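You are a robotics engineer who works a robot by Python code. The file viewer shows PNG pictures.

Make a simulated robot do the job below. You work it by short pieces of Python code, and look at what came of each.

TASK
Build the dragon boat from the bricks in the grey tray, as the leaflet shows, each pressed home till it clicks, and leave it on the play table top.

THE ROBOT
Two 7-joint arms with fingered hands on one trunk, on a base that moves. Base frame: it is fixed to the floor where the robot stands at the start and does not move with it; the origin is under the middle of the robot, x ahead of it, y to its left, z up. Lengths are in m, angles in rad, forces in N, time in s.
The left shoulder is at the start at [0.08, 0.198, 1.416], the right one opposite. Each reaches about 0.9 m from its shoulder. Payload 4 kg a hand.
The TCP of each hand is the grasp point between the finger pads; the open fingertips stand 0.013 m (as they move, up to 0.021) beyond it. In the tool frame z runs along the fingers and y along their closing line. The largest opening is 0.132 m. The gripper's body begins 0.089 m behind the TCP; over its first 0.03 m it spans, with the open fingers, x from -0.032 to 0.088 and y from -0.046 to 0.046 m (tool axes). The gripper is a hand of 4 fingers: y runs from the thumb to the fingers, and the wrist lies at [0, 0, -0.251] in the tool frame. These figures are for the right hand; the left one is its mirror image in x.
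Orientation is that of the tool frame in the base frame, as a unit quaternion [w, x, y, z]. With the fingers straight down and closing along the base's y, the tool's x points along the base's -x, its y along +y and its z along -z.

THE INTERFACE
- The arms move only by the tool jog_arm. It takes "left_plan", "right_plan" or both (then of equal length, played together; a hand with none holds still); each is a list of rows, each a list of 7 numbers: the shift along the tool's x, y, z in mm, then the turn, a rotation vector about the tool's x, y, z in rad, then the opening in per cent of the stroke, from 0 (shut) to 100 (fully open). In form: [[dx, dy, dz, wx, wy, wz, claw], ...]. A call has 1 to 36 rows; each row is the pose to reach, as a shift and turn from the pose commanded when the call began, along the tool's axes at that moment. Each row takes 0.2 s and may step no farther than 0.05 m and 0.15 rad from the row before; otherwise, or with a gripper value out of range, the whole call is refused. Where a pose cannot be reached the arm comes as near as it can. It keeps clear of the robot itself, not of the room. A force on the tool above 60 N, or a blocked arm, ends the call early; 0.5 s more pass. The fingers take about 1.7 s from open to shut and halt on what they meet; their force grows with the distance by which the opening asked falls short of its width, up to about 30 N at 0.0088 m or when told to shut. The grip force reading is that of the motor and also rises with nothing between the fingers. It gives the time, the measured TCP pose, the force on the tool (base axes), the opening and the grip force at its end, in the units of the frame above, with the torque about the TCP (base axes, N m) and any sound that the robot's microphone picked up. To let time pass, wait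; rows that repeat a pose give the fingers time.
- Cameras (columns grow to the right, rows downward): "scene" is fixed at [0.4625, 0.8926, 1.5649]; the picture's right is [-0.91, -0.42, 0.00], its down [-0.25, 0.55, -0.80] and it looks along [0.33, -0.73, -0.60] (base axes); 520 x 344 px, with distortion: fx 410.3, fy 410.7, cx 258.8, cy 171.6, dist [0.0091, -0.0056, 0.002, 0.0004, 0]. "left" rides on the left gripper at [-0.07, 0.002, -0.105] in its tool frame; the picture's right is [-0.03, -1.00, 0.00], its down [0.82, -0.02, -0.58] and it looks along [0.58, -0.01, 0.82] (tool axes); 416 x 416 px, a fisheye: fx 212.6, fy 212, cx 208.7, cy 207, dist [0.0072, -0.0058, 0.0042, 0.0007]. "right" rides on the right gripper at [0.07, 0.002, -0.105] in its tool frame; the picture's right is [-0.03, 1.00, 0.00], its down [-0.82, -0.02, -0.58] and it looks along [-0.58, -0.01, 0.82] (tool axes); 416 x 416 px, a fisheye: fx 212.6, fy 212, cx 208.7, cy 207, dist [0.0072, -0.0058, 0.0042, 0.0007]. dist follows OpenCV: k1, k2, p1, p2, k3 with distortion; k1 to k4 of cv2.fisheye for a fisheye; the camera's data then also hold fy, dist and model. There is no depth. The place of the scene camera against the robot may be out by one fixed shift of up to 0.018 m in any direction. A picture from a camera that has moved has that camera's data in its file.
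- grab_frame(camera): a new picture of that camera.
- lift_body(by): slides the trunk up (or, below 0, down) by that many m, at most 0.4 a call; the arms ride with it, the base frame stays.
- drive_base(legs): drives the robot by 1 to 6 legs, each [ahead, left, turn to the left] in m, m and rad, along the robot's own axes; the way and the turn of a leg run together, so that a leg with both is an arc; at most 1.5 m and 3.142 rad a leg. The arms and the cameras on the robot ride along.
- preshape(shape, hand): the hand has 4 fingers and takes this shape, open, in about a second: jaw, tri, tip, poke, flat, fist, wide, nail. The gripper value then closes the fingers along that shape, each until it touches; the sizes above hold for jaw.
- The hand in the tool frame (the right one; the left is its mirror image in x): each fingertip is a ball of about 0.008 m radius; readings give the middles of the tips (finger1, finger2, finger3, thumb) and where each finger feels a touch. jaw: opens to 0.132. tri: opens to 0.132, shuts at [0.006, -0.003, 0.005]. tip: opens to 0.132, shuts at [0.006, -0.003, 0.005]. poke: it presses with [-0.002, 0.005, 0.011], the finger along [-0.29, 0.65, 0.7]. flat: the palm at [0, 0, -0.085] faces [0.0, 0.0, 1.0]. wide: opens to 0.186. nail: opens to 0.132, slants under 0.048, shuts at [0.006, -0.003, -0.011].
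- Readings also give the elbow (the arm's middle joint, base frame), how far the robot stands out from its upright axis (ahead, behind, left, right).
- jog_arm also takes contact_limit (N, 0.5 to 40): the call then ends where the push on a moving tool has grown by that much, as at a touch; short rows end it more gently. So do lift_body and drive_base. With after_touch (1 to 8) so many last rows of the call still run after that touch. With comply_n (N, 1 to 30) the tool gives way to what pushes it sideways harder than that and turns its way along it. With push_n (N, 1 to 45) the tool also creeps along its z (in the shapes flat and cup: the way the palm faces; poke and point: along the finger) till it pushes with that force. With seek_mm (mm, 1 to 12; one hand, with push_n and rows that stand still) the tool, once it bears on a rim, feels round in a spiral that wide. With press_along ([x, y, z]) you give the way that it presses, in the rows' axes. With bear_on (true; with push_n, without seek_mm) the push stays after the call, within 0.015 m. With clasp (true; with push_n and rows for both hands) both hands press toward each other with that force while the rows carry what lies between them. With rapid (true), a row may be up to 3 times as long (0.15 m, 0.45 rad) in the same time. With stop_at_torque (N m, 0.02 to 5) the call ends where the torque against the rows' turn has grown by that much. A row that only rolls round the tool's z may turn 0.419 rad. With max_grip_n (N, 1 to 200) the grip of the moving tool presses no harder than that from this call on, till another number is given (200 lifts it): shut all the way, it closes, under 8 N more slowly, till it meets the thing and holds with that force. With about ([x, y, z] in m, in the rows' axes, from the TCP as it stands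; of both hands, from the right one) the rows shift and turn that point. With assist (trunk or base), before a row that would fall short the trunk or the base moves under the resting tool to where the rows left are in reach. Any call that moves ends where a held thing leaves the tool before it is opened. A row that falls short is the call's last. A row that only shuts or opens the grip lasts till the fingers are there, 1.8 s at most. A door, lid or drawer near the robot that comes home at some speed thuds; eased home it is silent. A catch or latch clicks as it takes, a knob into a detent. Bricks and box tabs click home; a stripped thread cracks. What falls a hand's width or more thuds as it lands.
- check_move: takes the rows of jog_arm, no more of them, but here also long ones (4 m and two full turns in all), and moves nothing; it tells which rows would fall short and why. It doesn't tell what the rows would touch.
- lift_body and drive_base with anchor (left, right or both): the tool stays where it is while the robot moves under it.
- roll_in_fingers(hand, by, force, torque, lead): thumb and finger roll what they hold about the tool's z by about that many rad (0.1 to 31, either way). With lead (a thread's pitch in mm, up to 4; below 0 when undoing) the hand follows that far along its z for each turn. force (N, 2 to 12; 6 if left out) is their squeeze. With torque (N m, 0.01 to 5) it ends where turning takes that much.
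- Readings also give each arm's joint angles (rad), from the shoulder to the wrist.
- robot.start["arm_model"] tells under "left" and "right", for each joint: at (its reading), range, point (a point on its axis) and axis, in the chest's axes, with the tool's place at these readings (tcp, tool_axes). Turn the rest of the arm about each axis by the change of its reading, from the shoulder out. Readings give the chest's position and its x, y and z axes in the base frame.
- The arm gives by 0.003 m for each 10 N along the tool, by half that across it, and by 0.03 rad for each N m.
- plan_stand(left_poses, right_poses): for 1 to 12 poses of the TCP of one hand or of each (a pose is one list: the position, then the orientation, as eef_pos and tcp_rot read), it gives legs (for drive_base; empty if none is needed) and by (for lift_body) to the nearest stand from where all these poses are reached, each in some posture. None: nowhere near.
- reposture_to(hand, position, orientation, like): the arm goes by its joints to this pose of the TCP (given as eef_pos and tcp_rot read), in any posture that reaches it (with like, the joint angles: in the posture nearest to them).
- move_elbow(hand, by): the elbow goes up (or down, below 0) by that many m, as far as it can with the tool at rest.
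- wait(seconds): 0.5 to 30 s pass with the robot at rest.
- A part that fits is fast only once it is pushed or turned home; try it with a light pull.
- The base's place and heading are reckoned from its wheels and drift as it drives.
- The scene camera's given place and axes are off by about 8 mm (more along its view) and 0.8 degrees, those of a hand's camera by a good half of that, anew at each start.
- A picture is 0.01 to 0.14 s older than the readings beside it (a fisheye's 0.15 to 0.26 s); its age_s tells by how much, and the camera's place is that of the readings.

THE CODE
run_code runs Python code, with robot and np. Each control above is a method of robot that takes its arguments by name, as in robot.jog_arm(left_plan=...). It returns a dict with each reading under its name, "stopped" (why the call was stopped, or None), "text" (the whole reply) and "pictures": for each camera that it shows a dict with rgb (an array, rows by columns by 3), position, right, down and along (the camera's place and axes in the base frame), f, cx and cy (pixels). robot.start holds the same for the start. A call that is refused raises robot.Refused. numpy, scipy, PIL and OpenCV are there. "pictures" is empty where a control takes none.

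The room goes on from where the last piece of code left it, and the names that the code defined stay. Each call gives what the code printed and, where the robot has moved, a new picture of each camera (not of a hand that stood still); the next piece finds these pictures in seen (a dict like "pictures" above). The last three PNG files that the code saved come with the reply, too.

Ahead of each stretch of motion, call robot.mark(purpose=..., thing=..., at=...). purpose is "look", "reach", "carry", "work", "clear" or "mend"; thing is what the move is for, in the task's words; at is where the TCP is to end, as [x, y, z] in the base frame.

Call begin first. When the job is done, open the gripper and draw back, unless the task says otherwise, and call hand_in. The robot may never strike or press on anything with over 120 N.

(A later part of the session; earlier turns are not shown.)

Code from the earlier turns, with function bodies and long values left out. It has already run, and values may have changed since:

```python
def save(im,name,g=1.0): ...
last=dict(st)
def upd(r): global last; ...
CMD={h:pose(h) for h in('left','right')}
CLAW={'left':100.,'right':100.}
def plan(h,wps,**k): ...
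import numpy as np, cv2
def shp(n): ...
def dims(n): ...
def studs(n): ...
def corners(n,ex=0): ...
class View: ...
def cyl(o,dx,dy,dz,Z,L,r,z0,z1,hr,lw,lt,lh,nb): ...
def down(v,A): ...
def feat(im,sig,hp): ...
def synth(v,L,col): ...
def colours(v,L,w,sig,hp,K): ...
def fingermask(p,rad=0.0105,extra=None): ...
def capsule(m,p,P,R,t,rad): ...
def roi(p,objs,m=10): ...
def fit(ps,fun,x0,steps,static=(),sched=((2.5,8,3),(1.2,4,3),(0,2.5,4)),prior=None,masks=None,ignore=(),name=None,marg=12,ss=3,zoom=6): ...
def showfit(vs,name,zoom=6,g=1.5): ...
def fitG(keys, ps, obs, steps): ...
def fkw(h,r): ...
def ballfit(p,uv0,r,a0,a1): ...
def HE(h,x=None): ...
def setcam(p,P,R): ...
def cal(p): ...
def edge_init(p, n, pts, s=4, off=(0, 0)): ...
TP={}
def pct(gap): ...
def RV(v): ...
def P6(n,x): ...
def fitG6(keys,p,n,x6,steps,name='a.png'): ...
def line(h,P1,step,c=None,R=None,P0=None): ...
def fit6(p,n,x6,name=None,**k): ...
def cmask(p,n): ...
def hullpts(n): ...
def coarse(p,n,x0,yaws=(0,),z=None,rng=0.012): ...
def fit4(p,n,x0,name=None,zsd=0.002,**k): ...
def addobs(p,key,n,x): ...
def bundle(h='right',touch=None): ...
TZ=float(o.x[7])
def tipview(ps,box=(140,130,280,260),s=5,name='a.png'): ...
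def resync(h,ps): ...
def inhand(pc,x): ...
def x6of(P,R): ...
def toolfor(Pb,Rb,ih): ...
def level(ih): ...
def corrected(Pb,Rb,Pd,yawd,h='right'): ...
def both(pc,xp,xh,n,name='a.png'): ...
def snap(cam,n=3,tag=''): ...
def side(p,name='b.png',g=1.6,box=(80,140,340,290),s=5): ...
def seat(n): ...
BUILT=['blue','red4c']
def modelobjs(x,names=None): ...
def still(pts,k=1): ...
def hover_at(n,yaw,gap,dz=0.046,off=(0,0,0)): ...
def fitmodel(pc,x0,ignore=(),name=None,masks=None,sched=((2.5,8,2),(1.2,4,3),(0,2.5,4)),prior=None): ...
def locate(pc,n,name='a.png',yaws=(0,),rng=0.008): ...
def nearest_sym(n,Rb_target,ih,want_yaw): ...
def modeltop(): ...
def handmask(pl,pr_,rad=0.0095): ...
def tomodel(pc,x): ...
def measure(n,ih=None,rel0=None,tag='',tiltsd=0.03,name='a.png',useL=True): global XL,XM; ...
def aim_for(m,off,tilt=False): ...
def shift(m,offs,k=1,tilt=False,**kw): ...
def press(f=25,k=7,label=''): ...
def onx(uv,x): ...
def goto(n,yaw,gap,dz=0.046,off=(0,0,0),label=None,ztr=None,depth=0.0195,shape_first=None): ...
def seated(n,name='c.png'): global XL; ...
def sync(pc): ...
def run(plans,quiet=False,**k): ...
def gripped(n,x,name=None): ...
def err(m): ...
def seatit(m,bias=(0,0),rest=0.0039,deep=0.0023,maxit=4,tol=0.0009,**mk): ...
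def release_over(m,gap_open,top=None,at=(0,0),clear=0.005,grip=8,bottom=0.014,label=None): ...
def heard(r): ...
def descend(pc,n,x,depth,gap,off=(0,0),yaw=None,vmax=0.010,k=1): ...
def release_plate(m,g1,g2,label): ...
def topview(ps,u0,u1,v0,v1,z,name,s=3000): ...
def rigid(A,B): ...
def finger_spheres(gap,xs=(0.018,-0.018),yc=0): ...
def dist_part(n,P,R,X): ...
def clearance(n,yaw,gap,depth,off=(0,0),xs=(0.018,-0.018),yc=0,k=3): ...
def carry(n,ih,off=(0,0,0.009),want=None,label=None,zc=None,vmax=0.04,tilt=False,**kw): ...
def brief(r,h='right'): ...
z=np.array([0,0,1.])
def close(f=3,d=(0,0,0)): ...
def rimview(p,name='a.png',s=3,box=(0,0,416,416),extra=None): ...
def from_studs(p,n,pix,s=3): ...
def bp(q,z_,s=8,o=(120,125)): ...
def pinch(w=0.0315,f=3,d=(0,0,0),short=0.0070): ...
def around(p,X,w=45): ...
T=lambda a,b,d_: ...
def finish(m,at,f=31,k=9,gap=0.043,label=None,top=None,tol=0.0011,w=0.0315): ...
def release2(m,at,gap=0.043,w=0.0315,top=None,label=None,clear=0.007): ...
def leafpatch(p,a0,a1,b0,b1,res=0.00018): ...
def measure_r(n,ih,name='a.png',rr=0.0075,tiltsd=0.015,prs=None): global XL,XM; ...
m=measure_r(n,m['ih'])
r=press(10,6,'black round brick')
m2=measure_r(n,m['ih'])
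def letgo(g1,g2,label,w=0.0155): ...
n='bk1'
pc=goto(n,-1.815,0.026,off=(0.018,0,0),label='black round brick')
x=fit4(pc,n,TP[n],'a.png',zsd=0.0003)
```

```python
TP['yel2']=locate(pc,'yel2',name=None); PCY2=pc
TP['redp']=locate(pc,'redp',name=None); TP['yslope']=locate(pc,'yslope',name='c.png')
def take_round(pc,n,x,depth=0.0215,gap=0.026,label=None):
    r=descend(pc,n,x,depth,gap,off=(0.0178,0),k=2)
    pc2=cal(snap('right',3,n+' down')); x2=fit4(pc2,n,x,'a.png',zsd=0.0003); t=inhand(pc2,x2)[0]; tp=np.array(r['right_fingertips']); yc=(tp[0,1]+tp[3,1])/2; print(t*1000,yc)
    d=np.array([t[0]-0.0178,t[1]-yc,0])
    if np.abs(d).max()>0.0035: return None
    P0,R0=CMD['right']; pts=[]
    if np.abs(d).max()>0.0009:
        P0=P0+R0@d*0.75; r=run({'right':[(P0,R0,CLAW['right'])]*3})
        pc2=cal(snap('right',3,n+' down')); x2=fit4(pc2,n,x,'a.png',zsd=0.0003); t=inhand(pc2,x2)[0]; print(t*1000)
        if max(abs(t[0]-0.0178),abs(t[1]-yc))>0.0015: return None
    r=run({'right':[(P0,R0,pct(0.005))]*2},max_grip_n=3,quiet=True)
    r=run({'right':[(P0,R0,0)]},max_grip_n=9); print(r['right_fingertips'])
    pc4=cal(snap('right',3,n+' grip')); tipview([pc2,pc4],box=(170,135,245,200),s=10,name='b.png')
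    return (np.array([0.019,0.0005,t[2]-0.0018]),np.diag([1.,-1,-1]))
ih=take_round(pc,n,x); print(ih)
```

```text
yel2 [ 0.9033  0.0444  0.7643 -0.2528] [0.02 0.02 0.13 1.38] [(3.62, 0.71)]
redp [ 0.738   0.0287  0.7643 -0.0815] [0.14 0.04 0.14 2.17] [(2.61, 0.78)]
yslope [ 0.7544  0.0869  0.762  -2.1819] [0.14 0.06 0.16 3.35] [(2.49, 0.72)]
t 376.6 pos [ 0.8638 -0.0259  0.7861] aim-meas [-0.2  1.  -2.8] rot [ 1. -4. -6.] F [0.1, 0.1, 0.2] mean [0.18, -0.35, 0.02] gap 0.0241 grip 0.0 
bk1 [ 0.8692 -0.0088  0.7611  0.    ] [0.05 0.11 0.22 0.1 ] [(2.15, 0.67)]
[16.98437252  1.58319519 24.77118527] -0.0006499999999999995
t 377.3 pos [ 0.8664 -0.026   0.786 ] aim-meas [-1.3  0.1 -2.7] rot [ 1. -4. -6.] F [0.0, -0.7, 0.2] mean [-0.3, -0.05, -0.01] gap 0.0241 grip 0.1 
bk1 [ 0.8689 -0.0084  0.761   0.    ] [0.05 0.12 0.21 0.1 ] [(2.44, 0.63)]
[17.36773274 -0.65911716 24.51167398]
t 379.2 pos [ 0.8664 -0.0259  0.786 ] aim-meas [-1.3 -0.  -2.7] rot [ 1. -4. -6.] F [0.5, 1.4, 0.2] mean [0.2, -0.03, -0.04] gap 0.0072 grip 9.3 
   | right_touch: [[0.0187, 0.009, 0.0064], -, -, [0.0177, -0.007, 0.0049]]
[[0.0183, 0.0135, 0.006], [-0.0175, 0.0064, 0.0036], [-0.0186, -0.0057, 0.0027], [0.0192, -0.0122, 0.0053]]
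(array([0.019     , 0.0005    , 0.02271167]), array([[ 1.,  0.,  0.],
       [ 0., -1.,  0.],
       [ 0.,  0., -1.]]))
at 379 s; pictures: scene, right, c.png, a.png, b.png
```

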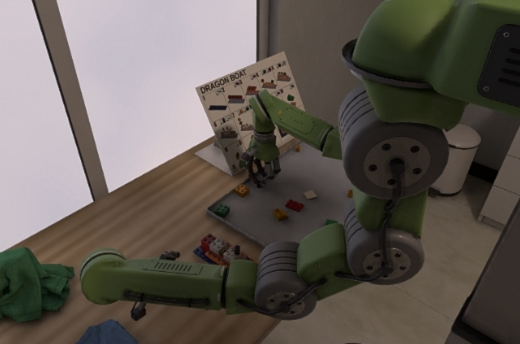

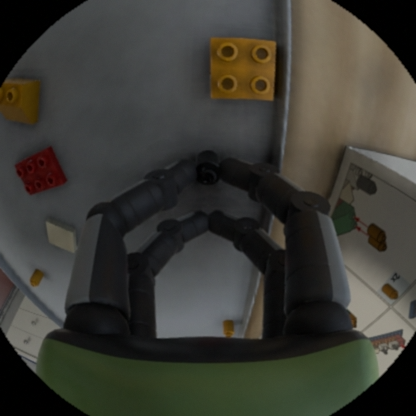

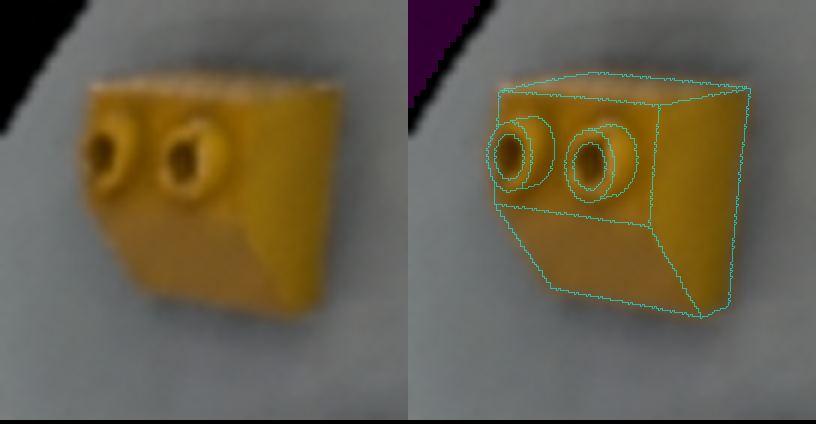

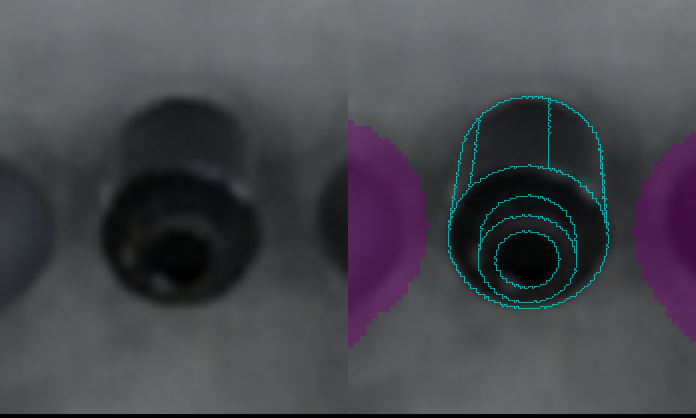

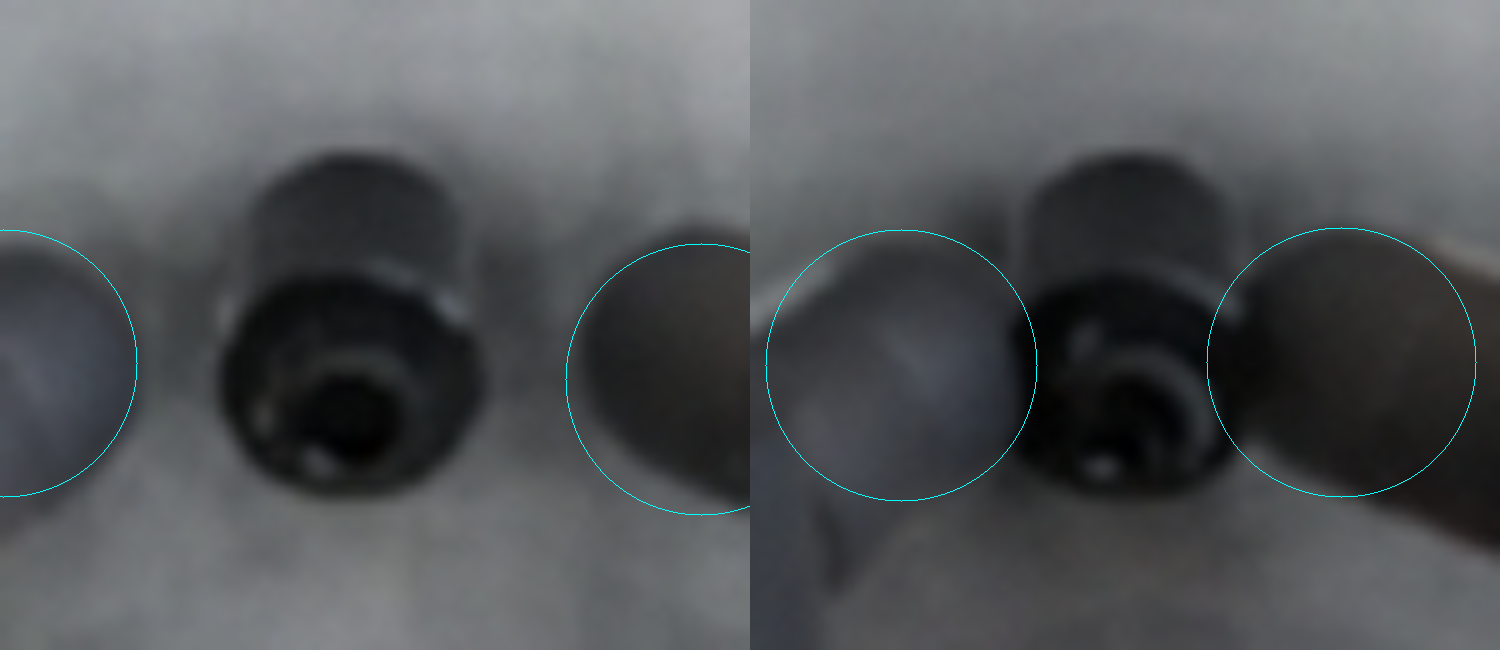

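```python
r,ih=carry(n,ih,off=(0,0,0.009),want=-1.04,label='black round brick')
print(r['right_fingertips'])
m=measure_r(n,ih)
side(m['pl'],box=(120,150,230,250),s=10)
```

```text
t 382.4 pos [0.842  0.2835 0.8433] aim-meas [ 0.8  1.9 -0.6] rot [-3. -1. -3.] F [0.1, 0.0, 0.3] mean [0.39, 0.06, -0.03] gap 0.0072 grip 9.0 
   | right_touch: [[0.0191, 0.0093, 0.0054], -, -, [0.0183, -0.0073, 0.0046]]
[[0.0183, 0.0135, 0.006], [-0.0175, 0.0064, 0.0036], [-0.0186, -0.0057, 0.0027], [0.0192, -0.0122, 0.0053]]
model R [ 7.9410e-01  3.0360e-01  7.5970e-01  2.8926e+00  2.5000e-03 -2.2000e-03] [(3.0, 0.65)] L-R mm [-0.8  0.8 -1.2 -2.7] [(3.54, 0.64)]
bk1 off seat mm: by given in-hand [2.3  1.43 9.75]  fit [ 2.09  1.76 10.59] tilt [ 18. -28.] sd [0.1  0.1  0.16 0.1  5.68 5.45] [(2.27, 0.71), (6.61, 0.45)]
   in hand [18.6  0.4 21.9]
at 382 s; pictures: scene, right, a.png, b.png
```

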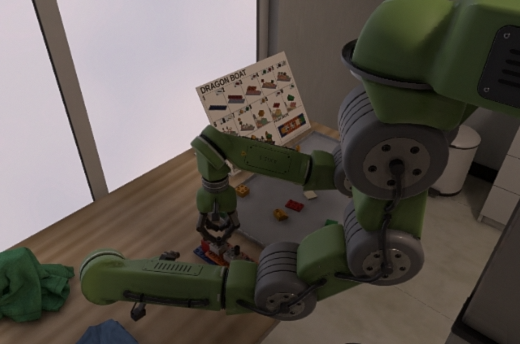

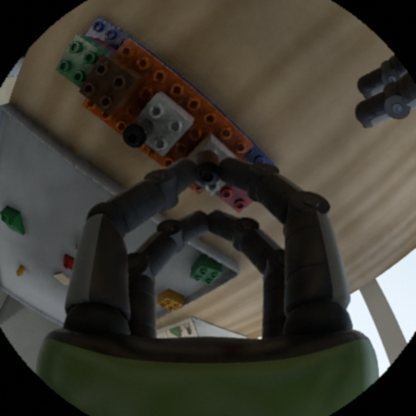

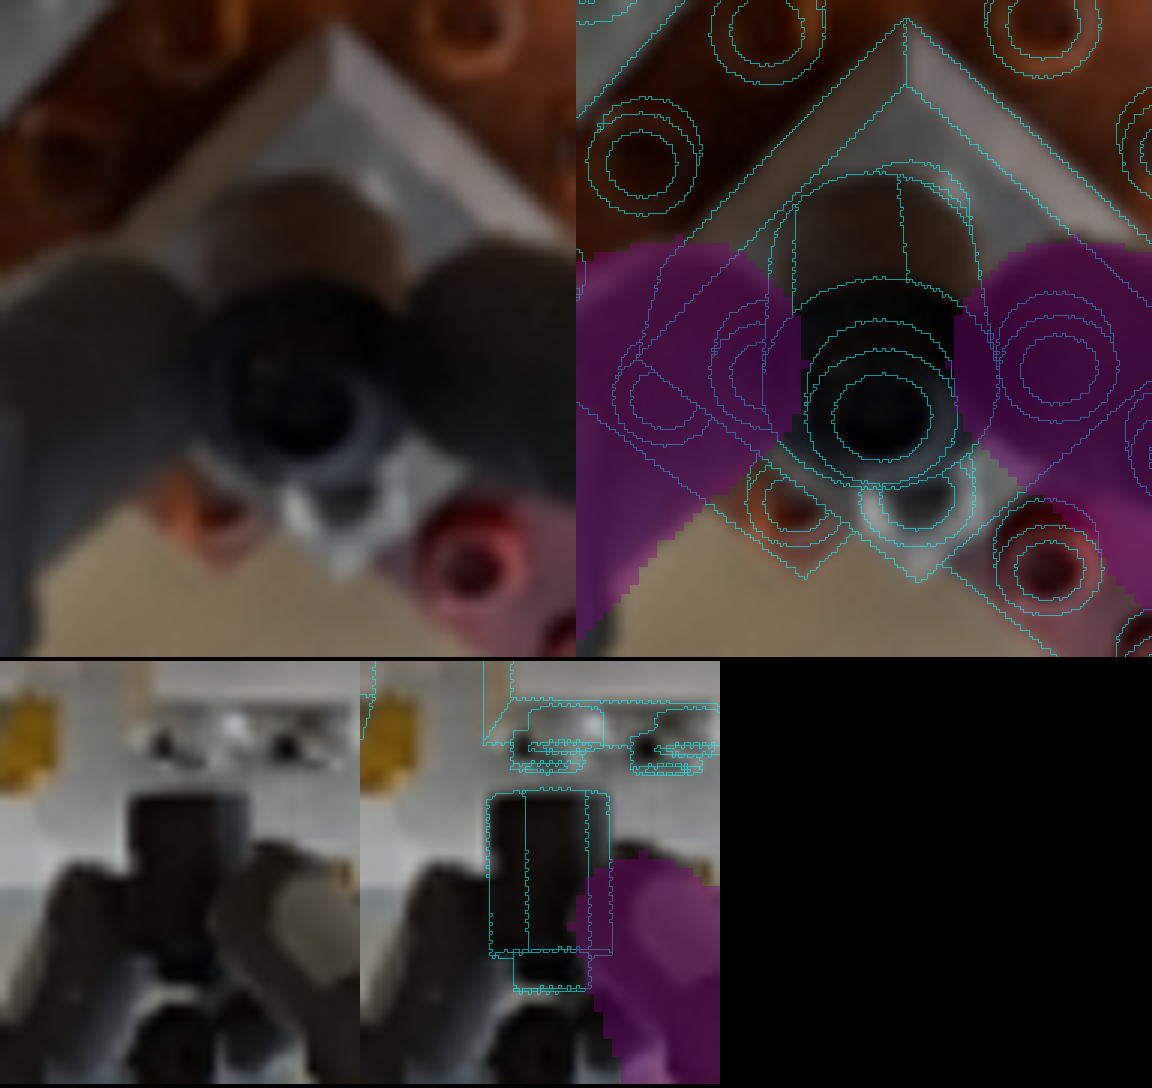

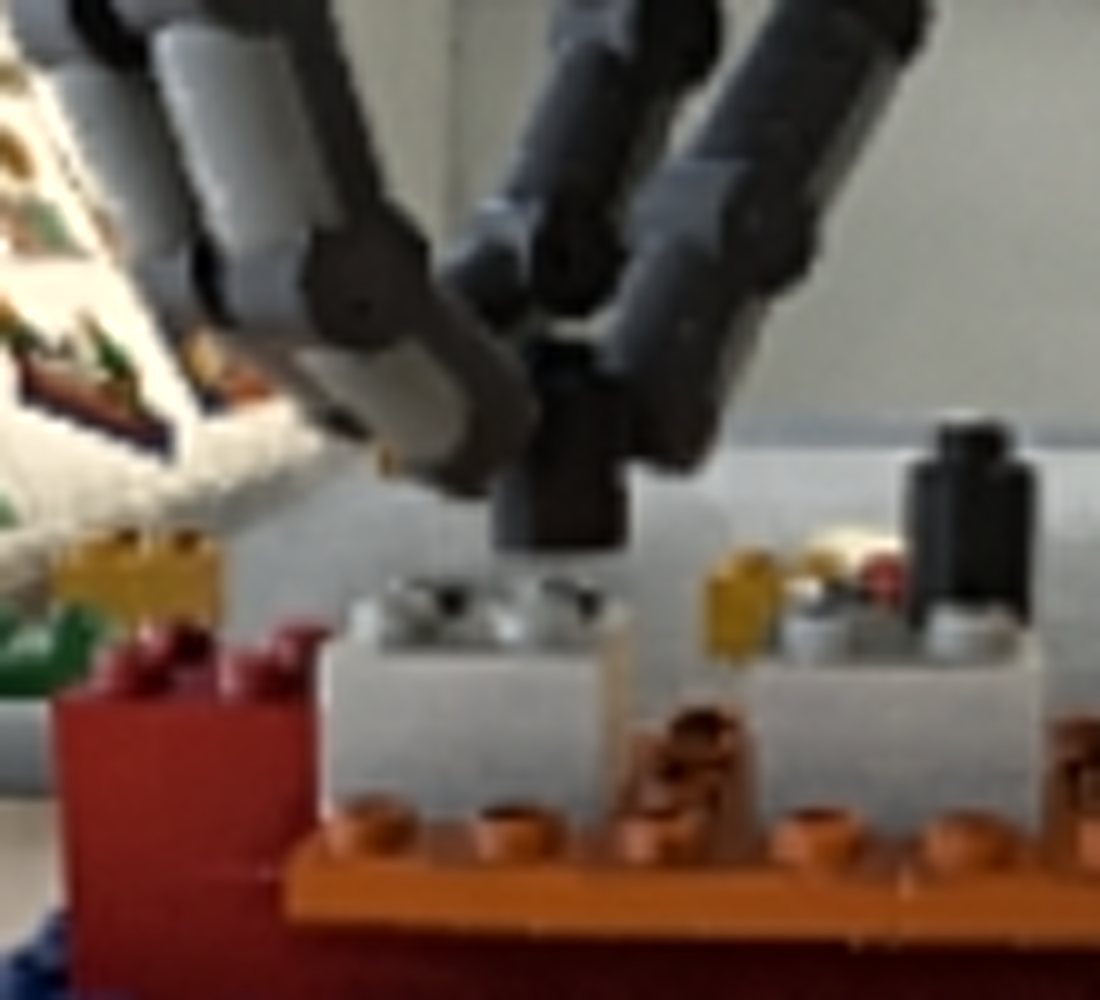

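```python
def seat_round(m,label,maxit=4,f=10,tol=0.0005,bias=(0,0),**mk):
    n=m['n']
    for it in range(maxit):
        e,_=err(m); lat=np.hypot(e[0]-bias[0],e[1]-bias[1]); tx,ty=bias[0]+0.22*(e[0]-bias[0]),bias[1]+0.22*(e[1]-bias[1])
        if lat<tol+0.0002 and e[2]<0.0041: break
        if lat>tol:
            offs=[(tx,ty,0.0056)]
            if e[2]>0.008: offs=[((e[0]+tx)/2,(e[1]+ty)/2,(e[2]+0.0056)/2)]+offs
            if e[2]<0.0048: offs=[(e[0],e[1],0.006)]+offs
            shift(m,offs,3)
        else: shift(m,[(tx,ty,min(e[2],0.0046)),(tx,ty,0.0034),(tx,ty,0.0024)],2)
        m=measure_r(n,m['ih'],**mk)
    e,_=err(m); lat=np.hypot(e[0]-bias[0],e[1]-bias[1])
    if lat<tol+0.0002 and e[2]<0.0041:
        r=press(f,6,label); return m,('click' in r['text'])
    return m,None
m,done=seat_round(m,'black round brick'); print(done); side(cal(snap('left')),box=(120,150,230,250),s=10)
```

```text
t 383.5 pos [0.8435 0.284  0.8385] aim-meas [ 1.2  2.3 -0.8] rot [-3. -1. -3.] F [-0.1, -0.2, -0.3] mean [0.19, 0.15, -0.07] gap 0.0072 grip 9.1 
   | right_touch: [[0.0191, 0.0099, 0.0059], -, -, [0.0178, -0.008, 0.0048]]
model R [ 7.939e-01  3.040e-01  7.588e-01  2.892e+00  2.400e-03 -1.300e-03] [(3.04, 0.65)] L-R mm [-0.9  0.1 -0.1 -0.8] [(3.59, 0.63)]
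bk1 off seat mm: by given in-hand [-0.08  0.92  6.12]  fit [-0.55  0.82  6.13] tilt [13. -1.] sd [0.13 0.12 0.22 0.1  6.1  6.85] [(2.1, 0.67), (7.25, 0.56)]
   in hand [18.4  0.8 21.9]
t 384.4 pos [0.8446 0.2867 0.8374] aim-meas [-0.1  0.4 -0.2] rot [-1. -2. -3.] F [-0.4, -0.8, 0.0] mean [0.05, 0.02, -0.19] gap 0.0072 grip 9.1 
   | right_touch: [[0.0195, 0.0091, 0.0056], -, -, [0.0183, -0.0065, 0.0045]]
model R [ 7.947e-01  3.042e-01  7.594e-01  2.892e+00 -1.400e-03 -3.000e-04] [(2.91, 0.65)] L-R mm [-1.6 -0.3 -0.8 -1.9] [(3.48, 0.62)]
bk1 off seat mm: by given in-hand [-0.14 -0.54  5.39]  fit [-0.09 -0.44  5.15] tilt [13. -9.] sd [0.12 0.11 0.16 0.1  6.79 6.4 ] [(2.38, 0.64), (6.93, 0.49)]
   in hand [18.3  0.7 22.1]
t 385.5 pos [0.8449 0.2872 0.8363] aim-meas [-0.6 -0.4 -1.9] rot [-4. -2. -3.] F [-0.6, -0.6, 2.1] mean [0.09, 0.08, 2.23] gap 0.0072 grip 9.6 
   | right_touch: [[0.0194, 0.009, 0.0052], -, -, [0.0176, -0.0072, 0.0048]]
model R [ 7.9410e-01  3.0500e-01  7.5940e-01  2.8916e+00  6.0000e-04 -1.4000e-03] [(3.01, 0.62)] L-R mm [-1.  -1.2 -0.9 -1.4] [(3.55, 0.65)]
bk1 off seat mm: by given in-hand [-0.33 -1.12  3.89]  fit [-0.23 -0.94  4.86] tilt [35. -2.] sd [0.13 0.13 0.09 0.1  6.7  6.99] [(2.41, 0.69), (5.79, 0.45)]
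   in hand [18.3  0.5 21.1]
t 386.4 pos [0.8449 0.2872 0.8363] aim-meas [-0.9 -1.1 -1.1] rot [-4. -2. -3.] F [-0.9, 0.4, 2.2] mean [0.16, 0.1, 2.41] gap 0.0072 grip 8.7 
   | right_touch: [[0.0193, 0.0094, 0.0058], -, -, [0.0179, -0.0064, 0.0059]]
model R [ 7.9410e-01  3.0490e-01  7.5960e-01  2.8916e+00 -1.3000e-03 -2.2000e-03] [(3.12, 0.64)] L-R mm [-1.1 -1.  -0.9 -1.7] [(3.65, 0.63)]
bk1 off seat mm: by given in-hand [-0.25 -0.81  4.63]  fit [-0.24 -0.86  4.79] tilt [33. -2.] sd [0.15 0.14 0.1  0.1  7.36 7.66] [(2.88, 0.68), (6.06, 0.49)]
   in hand [18.3  0.5 21. ]
None
at 386 s; pictures: scene, right, a.png, b.png
```

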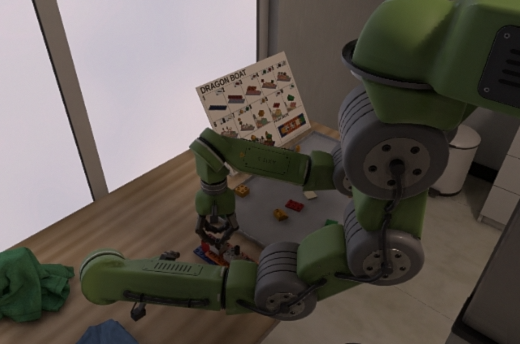

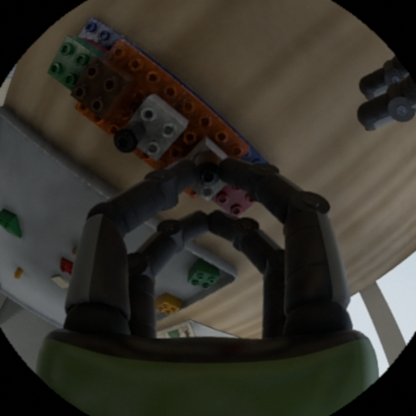

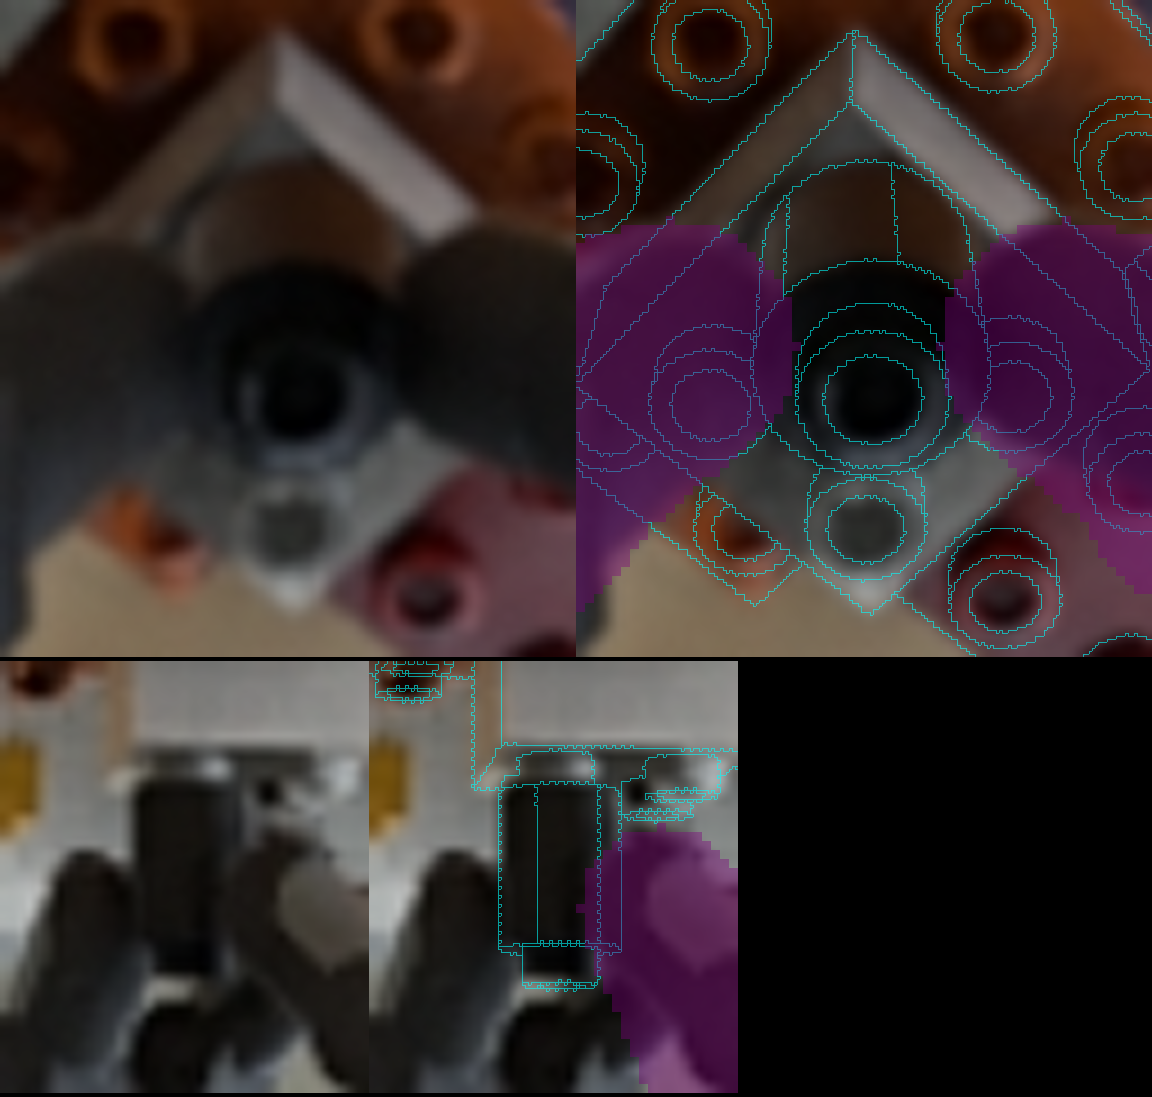

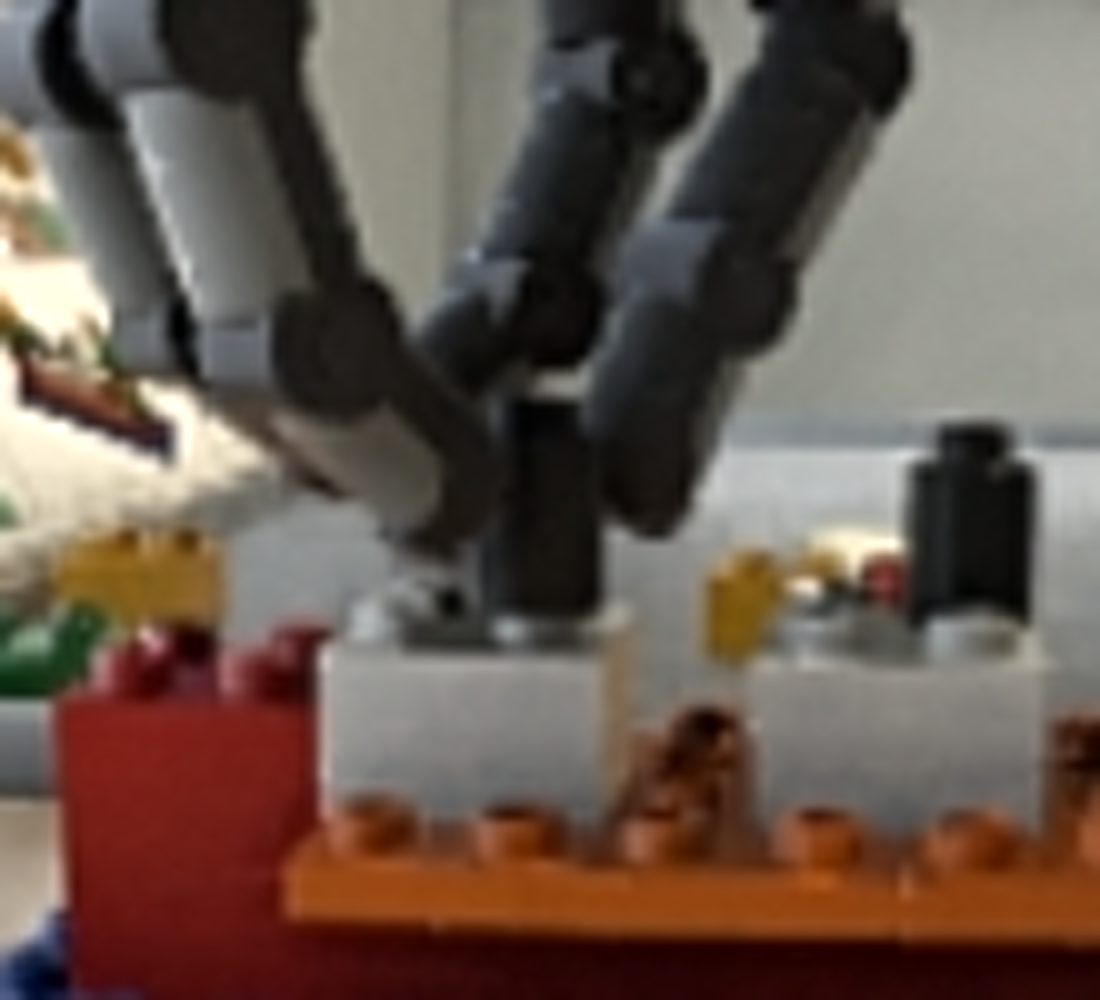

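```python
e,_=err(m)
shift(m,[(e[0]+0.0001,e[1]+0.0004,e[2]),(e[0]+0.0002,e[1]+0.0008,e[2]-0.0005)],3)
m=measure_r(n,m['ih']); print(err(m))
```

```text
t 387.5 pos [0.8446 0.2848 0.8364] aim-meas [-1.   0.6 -1.7] rot [-3. -1. -3.] F [-0.4, 1.4, 1.2] mean [0.42, 0.38, 0.84] gap 0.0071 grip 8.9 
   | right_touch: [[0.0191, 0.0084, 0.006], -, -, [0.0177, -0.0072, 0.0047]]
model R [ 7.9470e-01  3.0390e-01  7.5970e-01  2.8909e+00  1.7000e-03 -6.0000e-04] [(2.91, 0.65)] L-R mm [-1.7 -0.3 -1.  -1.7] [(3.43, 0.63)]
bk1 off seat mm: by given in-hand [-0.05  0.71  4.33]  fit [0.54 0.12 4.42] tilt [ 12. -26.] sd [0.14 0.12 0.1  0.1  6.14 7.4 ] [(2.75, 0.62), (5.83, 0.4)]
   in hand [19.1  0.5 20.9]
(array([0.00054214, 0.00011796, 0.00441638]), 0)
at 388 s; pictures: scene, a.png
```

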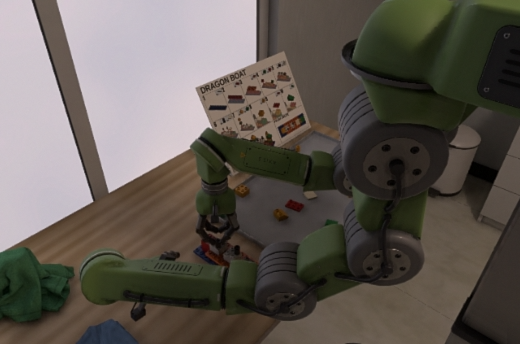

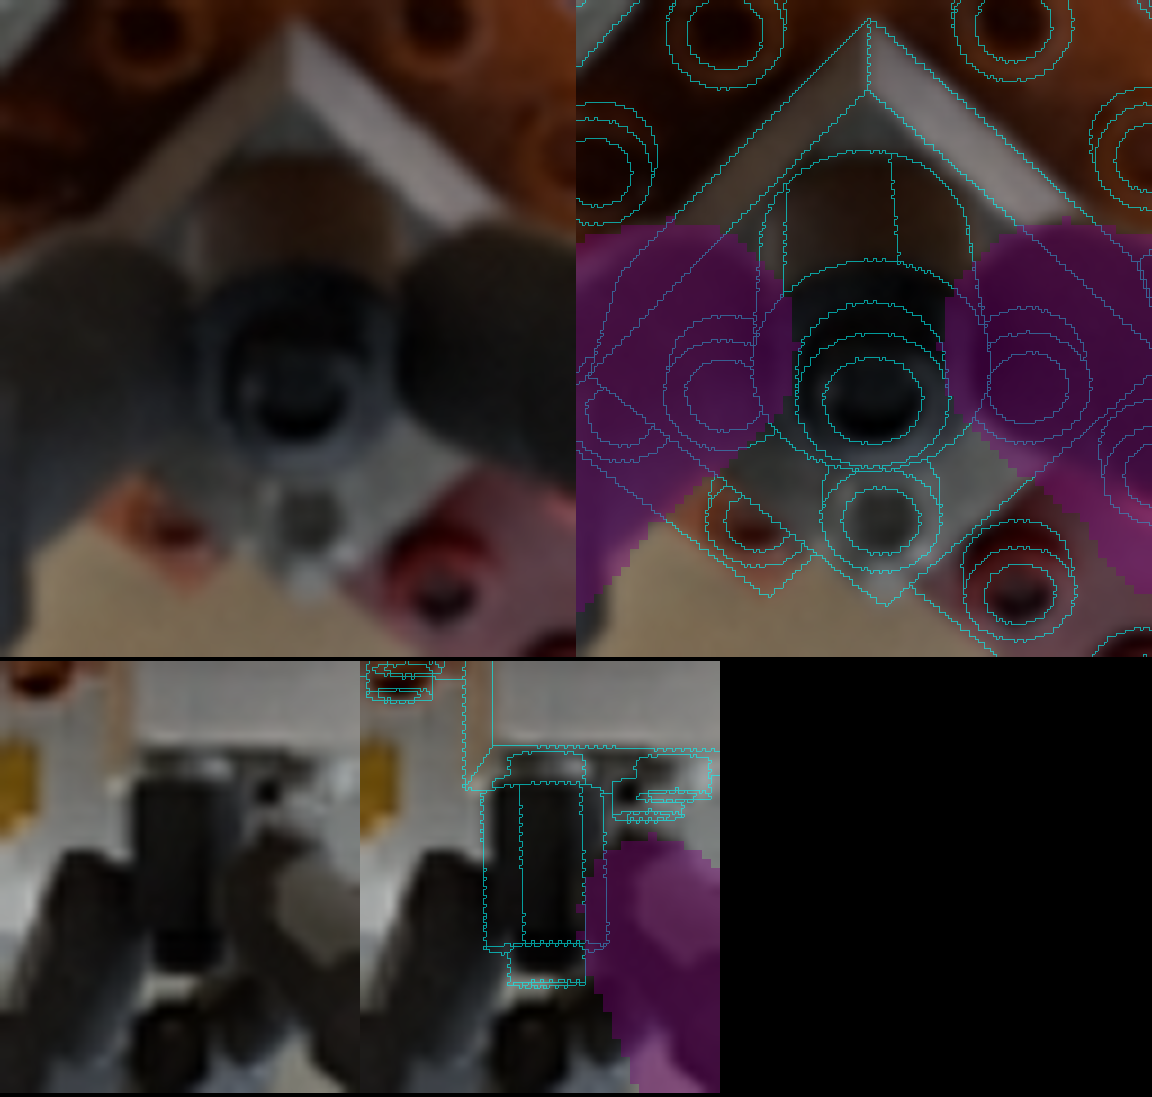

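```python
r=press(10,6,'black round brick'); print(r['right_fingertips'])
m2=measure_r(n,m['ih']); print(err(m2))
```

```text
t 388.9 pos [0.8458 0.286  0.8308] aim-meas [-2.2 -0.6  3.9] rot [-8. -2. -6.] F [-3.2, 0.8, 9.8] mean [-1.27, -0.1, 5.58] gap 0.0075 grip 8.9 
   | right_touch: [[0.0191, 0.0076, 0.005], -, -, [0.0176, -0.007, 0.0051]]
   | heard: click
[[0.0183, 0.0135, 0.0057], [-0.0175, 0.0064, 0.0036], [-0.0186, -0.0057, 0.0027], [0.0191, -0.0137, 0.0054]]
model R [ 7.9480e-01  3.0440e-01  7.5870e-01  2.8935e+00  2.8000e-03 -1.0000e-04] [(2.97, 0.63)] L-R mm [-0.7 -1.3  0.3 -2.4] [(3.45, 0.65)]
bk1 off seat mm: by given in-hand [ 0.61 -0.47  0.11]  fit [0.11 0.01 0.71] tilt [17.  3.] sd [0.12 0.14 0.11 0.1  6.87 6.2 ] [(2.84, 0.6), (4.56, 0.5)]
   in hand [18.5  0.5 20.3]
(array([1.14016588e-04, 9.51004318e-06, 7.14151677e-04]), 0)
at 389 s; pictures: scene, right, a.png
```

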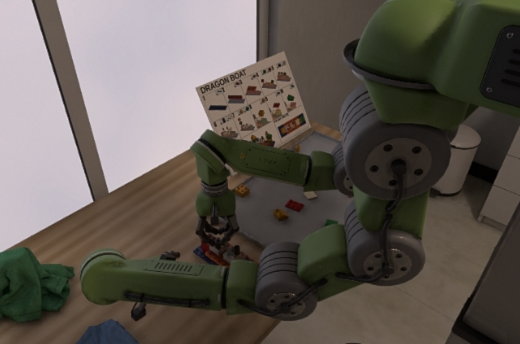

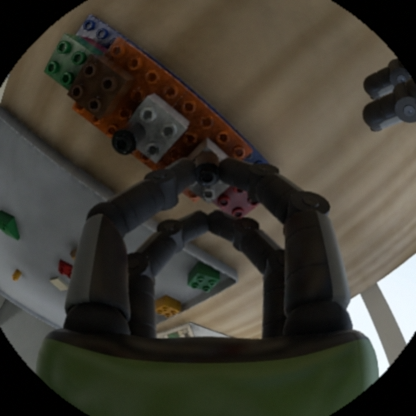

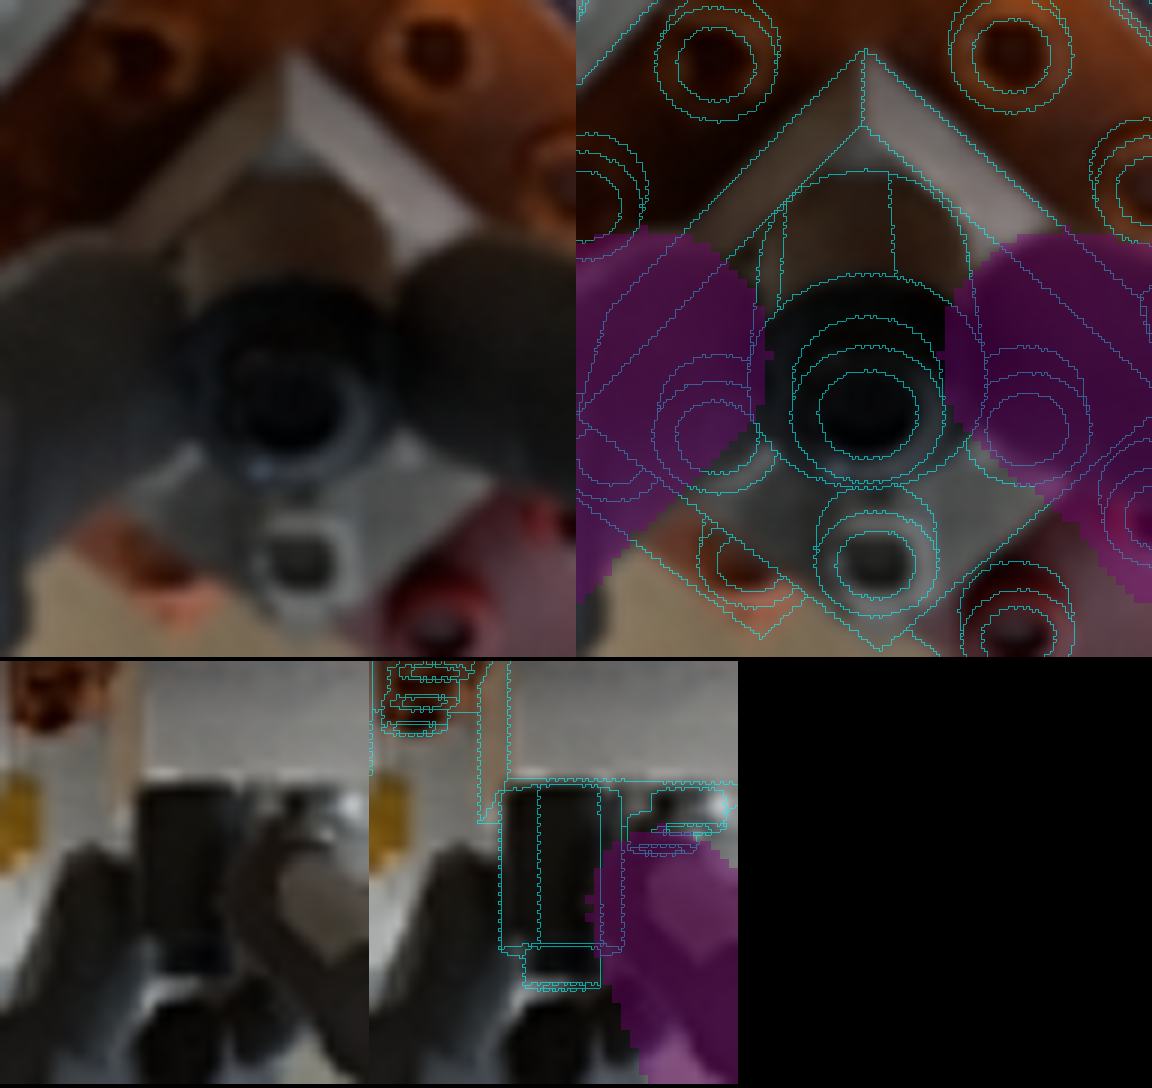

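```python
letgo(0.0185,0.026,'black round brick')
BUILT.append('bk1')
n='tile'; yw=TP[n][3]-np.pi/2
print(yw,clearance(n,yw,0.044,0.0153,off=(-0.018,0)),clearance(n,yw,0.060,0.0153,off=(-0.018,0)))
pc=goto(n,yw,0.10,dz=0.062,off=(-0.018,0,0),label='cream 2x2 tile',depth=0.01)
r=upd(robot.preshape(shape='nail',hand='right')); CLAW['right']=100.0; brief(r); print(r['right_fingertips'])
seated('bk1')
pc=cal(snap('right',3,'tile high'))
x=fit4(pc,n,TP[n],'a.png',zsd=0.0007); print(inhand(pc,x)[0]*1000)
```

```text
t 390.4 pos [0.8435 0.2836 0.8296] aim-meas [0.1 1.8 0.4] rot [-3. -1. -2.] F [-0.6, 1.0, -0.1] mean [0.55, 0.2, 0.25] gap 0.0172 grip 0.0 
   opened [0.017  0.0163 0.0161 0.0181]
-0.6707231340824221 [('redp', 2.4), ('yr2', 44.7), ('yslope', 50.9)] [('redp', -2.5), ('yr2', 38.1), ('yslope', 44.2)]
t 394.1 pos [ 0.7027 -0.0271  0.8248] aim-meas [-3.9  1.6  0. ] rot [-1.  4. -0.] F [0.4, 0.0, -0.2] mean [-0.01, -0.15, 0.05] gap 0.0965 grip 0.1 
t 395.0 pos [ 0.7028 -0.0271  0.825 ] aim-meas [-4.   1.6 -0.2] rot [ 1.  2. -0.] F [0.5, -0.2, 0.8] mean None gap 0.1298 grip 0.0 
[[0.0178, 0.0731, 0.0049], [-0.0183, 0.0739, 0.0048], [-0.0185, -0.0737, 0.0053], [0.0181, -0.0737, 0.0052]]
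bk1 side check: along -0.27 mm, up 0.11 mm, pitch 8 mrad [(5.86, 0.79)] [(3.8, 0.66)] model moved [-0.8 -0.1  0.2 -4.4]
tile [ 0.7137 -0.0368  0.7647  0.8953] [0.05 0.04 0.13 1.49] [(1.49, 0.92)]
[-14.61563185  -1.17320354  59.86997856]
at 395 s; pictures: scene, right, c.png, a.png
```

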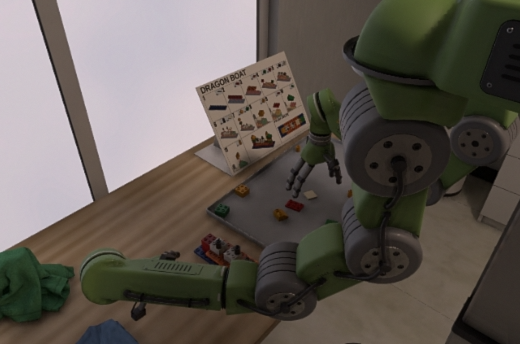

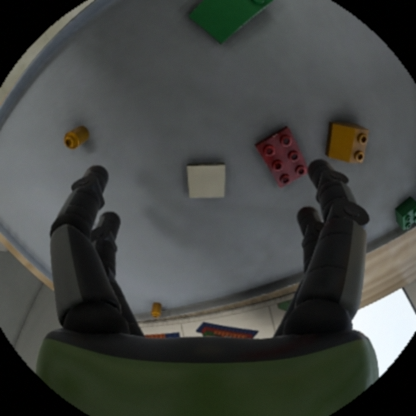

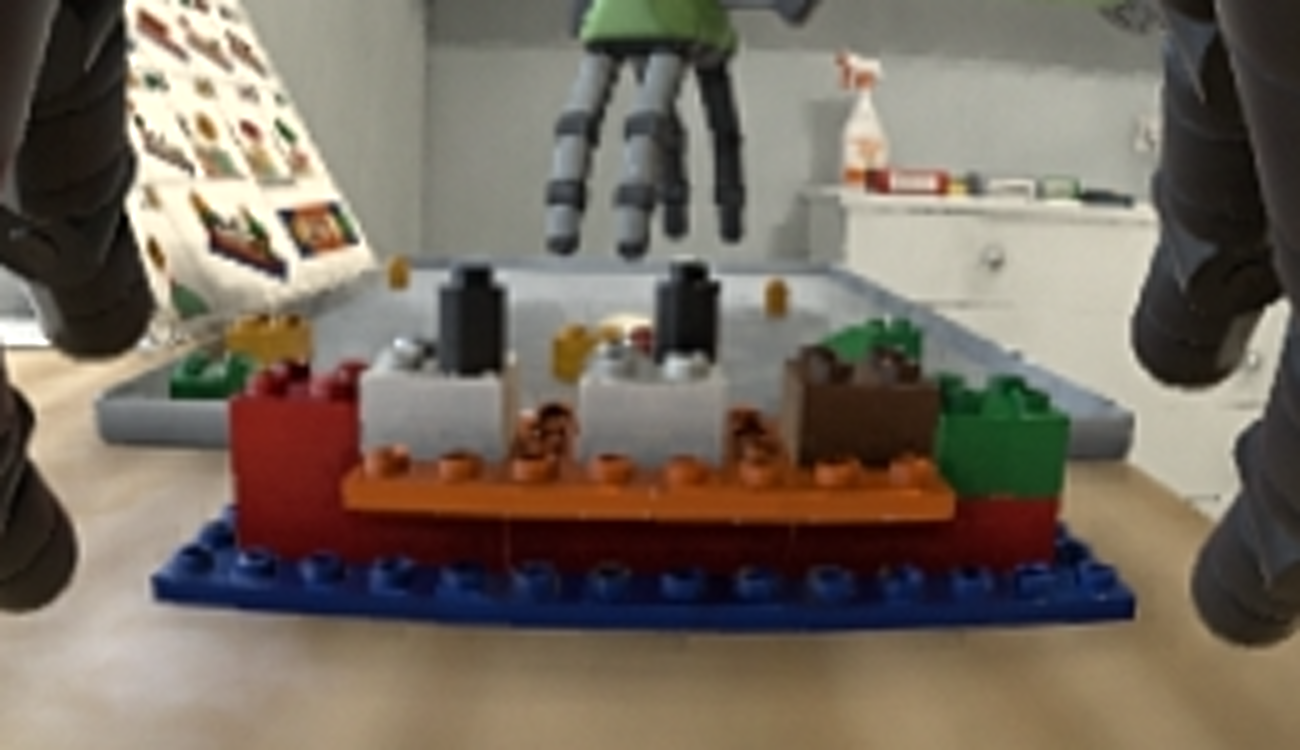

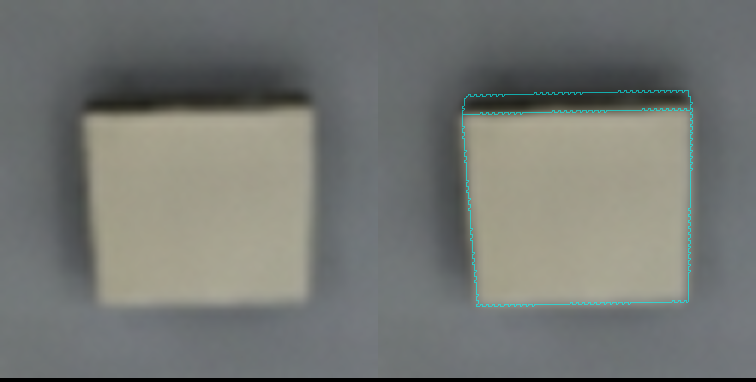

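```python
TP[n]=np.r_[x[:2]+np.array([0.0006,-0.0005]),TZ,x[3]]
TP['yr2']=fit4(pc,'yr2',np.r_[TP['yr2'][:2],TZ,0],None,zsd=0.0003); xr_=fit4(pc,'redp',TP['redp'],None); print(inhand(pc,xr_)[0]*1000)
P0,R0=CMD['right']; t=inhand(pc,TP[n])[0]; d=np.array([t[0]+0.018,t[1],t[2]-0.029]); print(d)
r=run({'right':still(plan('right',[(P0+R0@(d*[1,1,0.6]),R0,pct(0.042)),(P0+R0@d,R0,pct(0.042))],vmax=0.006,blend=0.004),3)}); print(r['right_fingertips'])
pc=cal(snap('right',3,'tile hover')); x=fit4(pc,n,TP[n],'a.png',zsd=0.0007); print(inhand(pc,x)[0]*1000)
save(cv2.resize(pc['rgb'][100:320,60:360],None,fx=4.5,fy=4.5,interpolation=cv2.INTER_CUBIC),'b.png',1.5)
```

```text
yr2 [ 0.605  -0.0903  0.7628 -0.    ] [0.09 0.18 0.22 0.1 ] [(3.43, 0.77)]
redp [ 0.7392  0.0282  0.7636 -0.0829] [0.1  0.04 0.19 2.  ] [(2.94, 0.73)]
[ 5.78569573 65.54621005 60.98141797]
[ 0.0026082  -0.00119335  0.03275101]
t 397.9 pos [ 0.6986 -0.027   0.7923] aim-meas [-2.6  2.2 -0.2] rot [-1.  4. -0.] F [0.5, 0.1, 0.2] mean [0.06, 0.04, -0.07] gap 0.0397 grip 0.1 
[[0.0178, 0.0285, -0.0112], [-0.0175, 0.0279, -0.0116], [-0.0178, -0.0279, -0.0107], [0.0186, -0.0288, -0.0111]]
tile [ 0.7137 -0.0363  0.764   0.8973] [0.04 0.03 0.08 1.23] [(1.45, 0.94)]
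[-18.69915726   2.37968198  28.17475865]
at 398 s; pictures: scene, right, a.png, b.png
```

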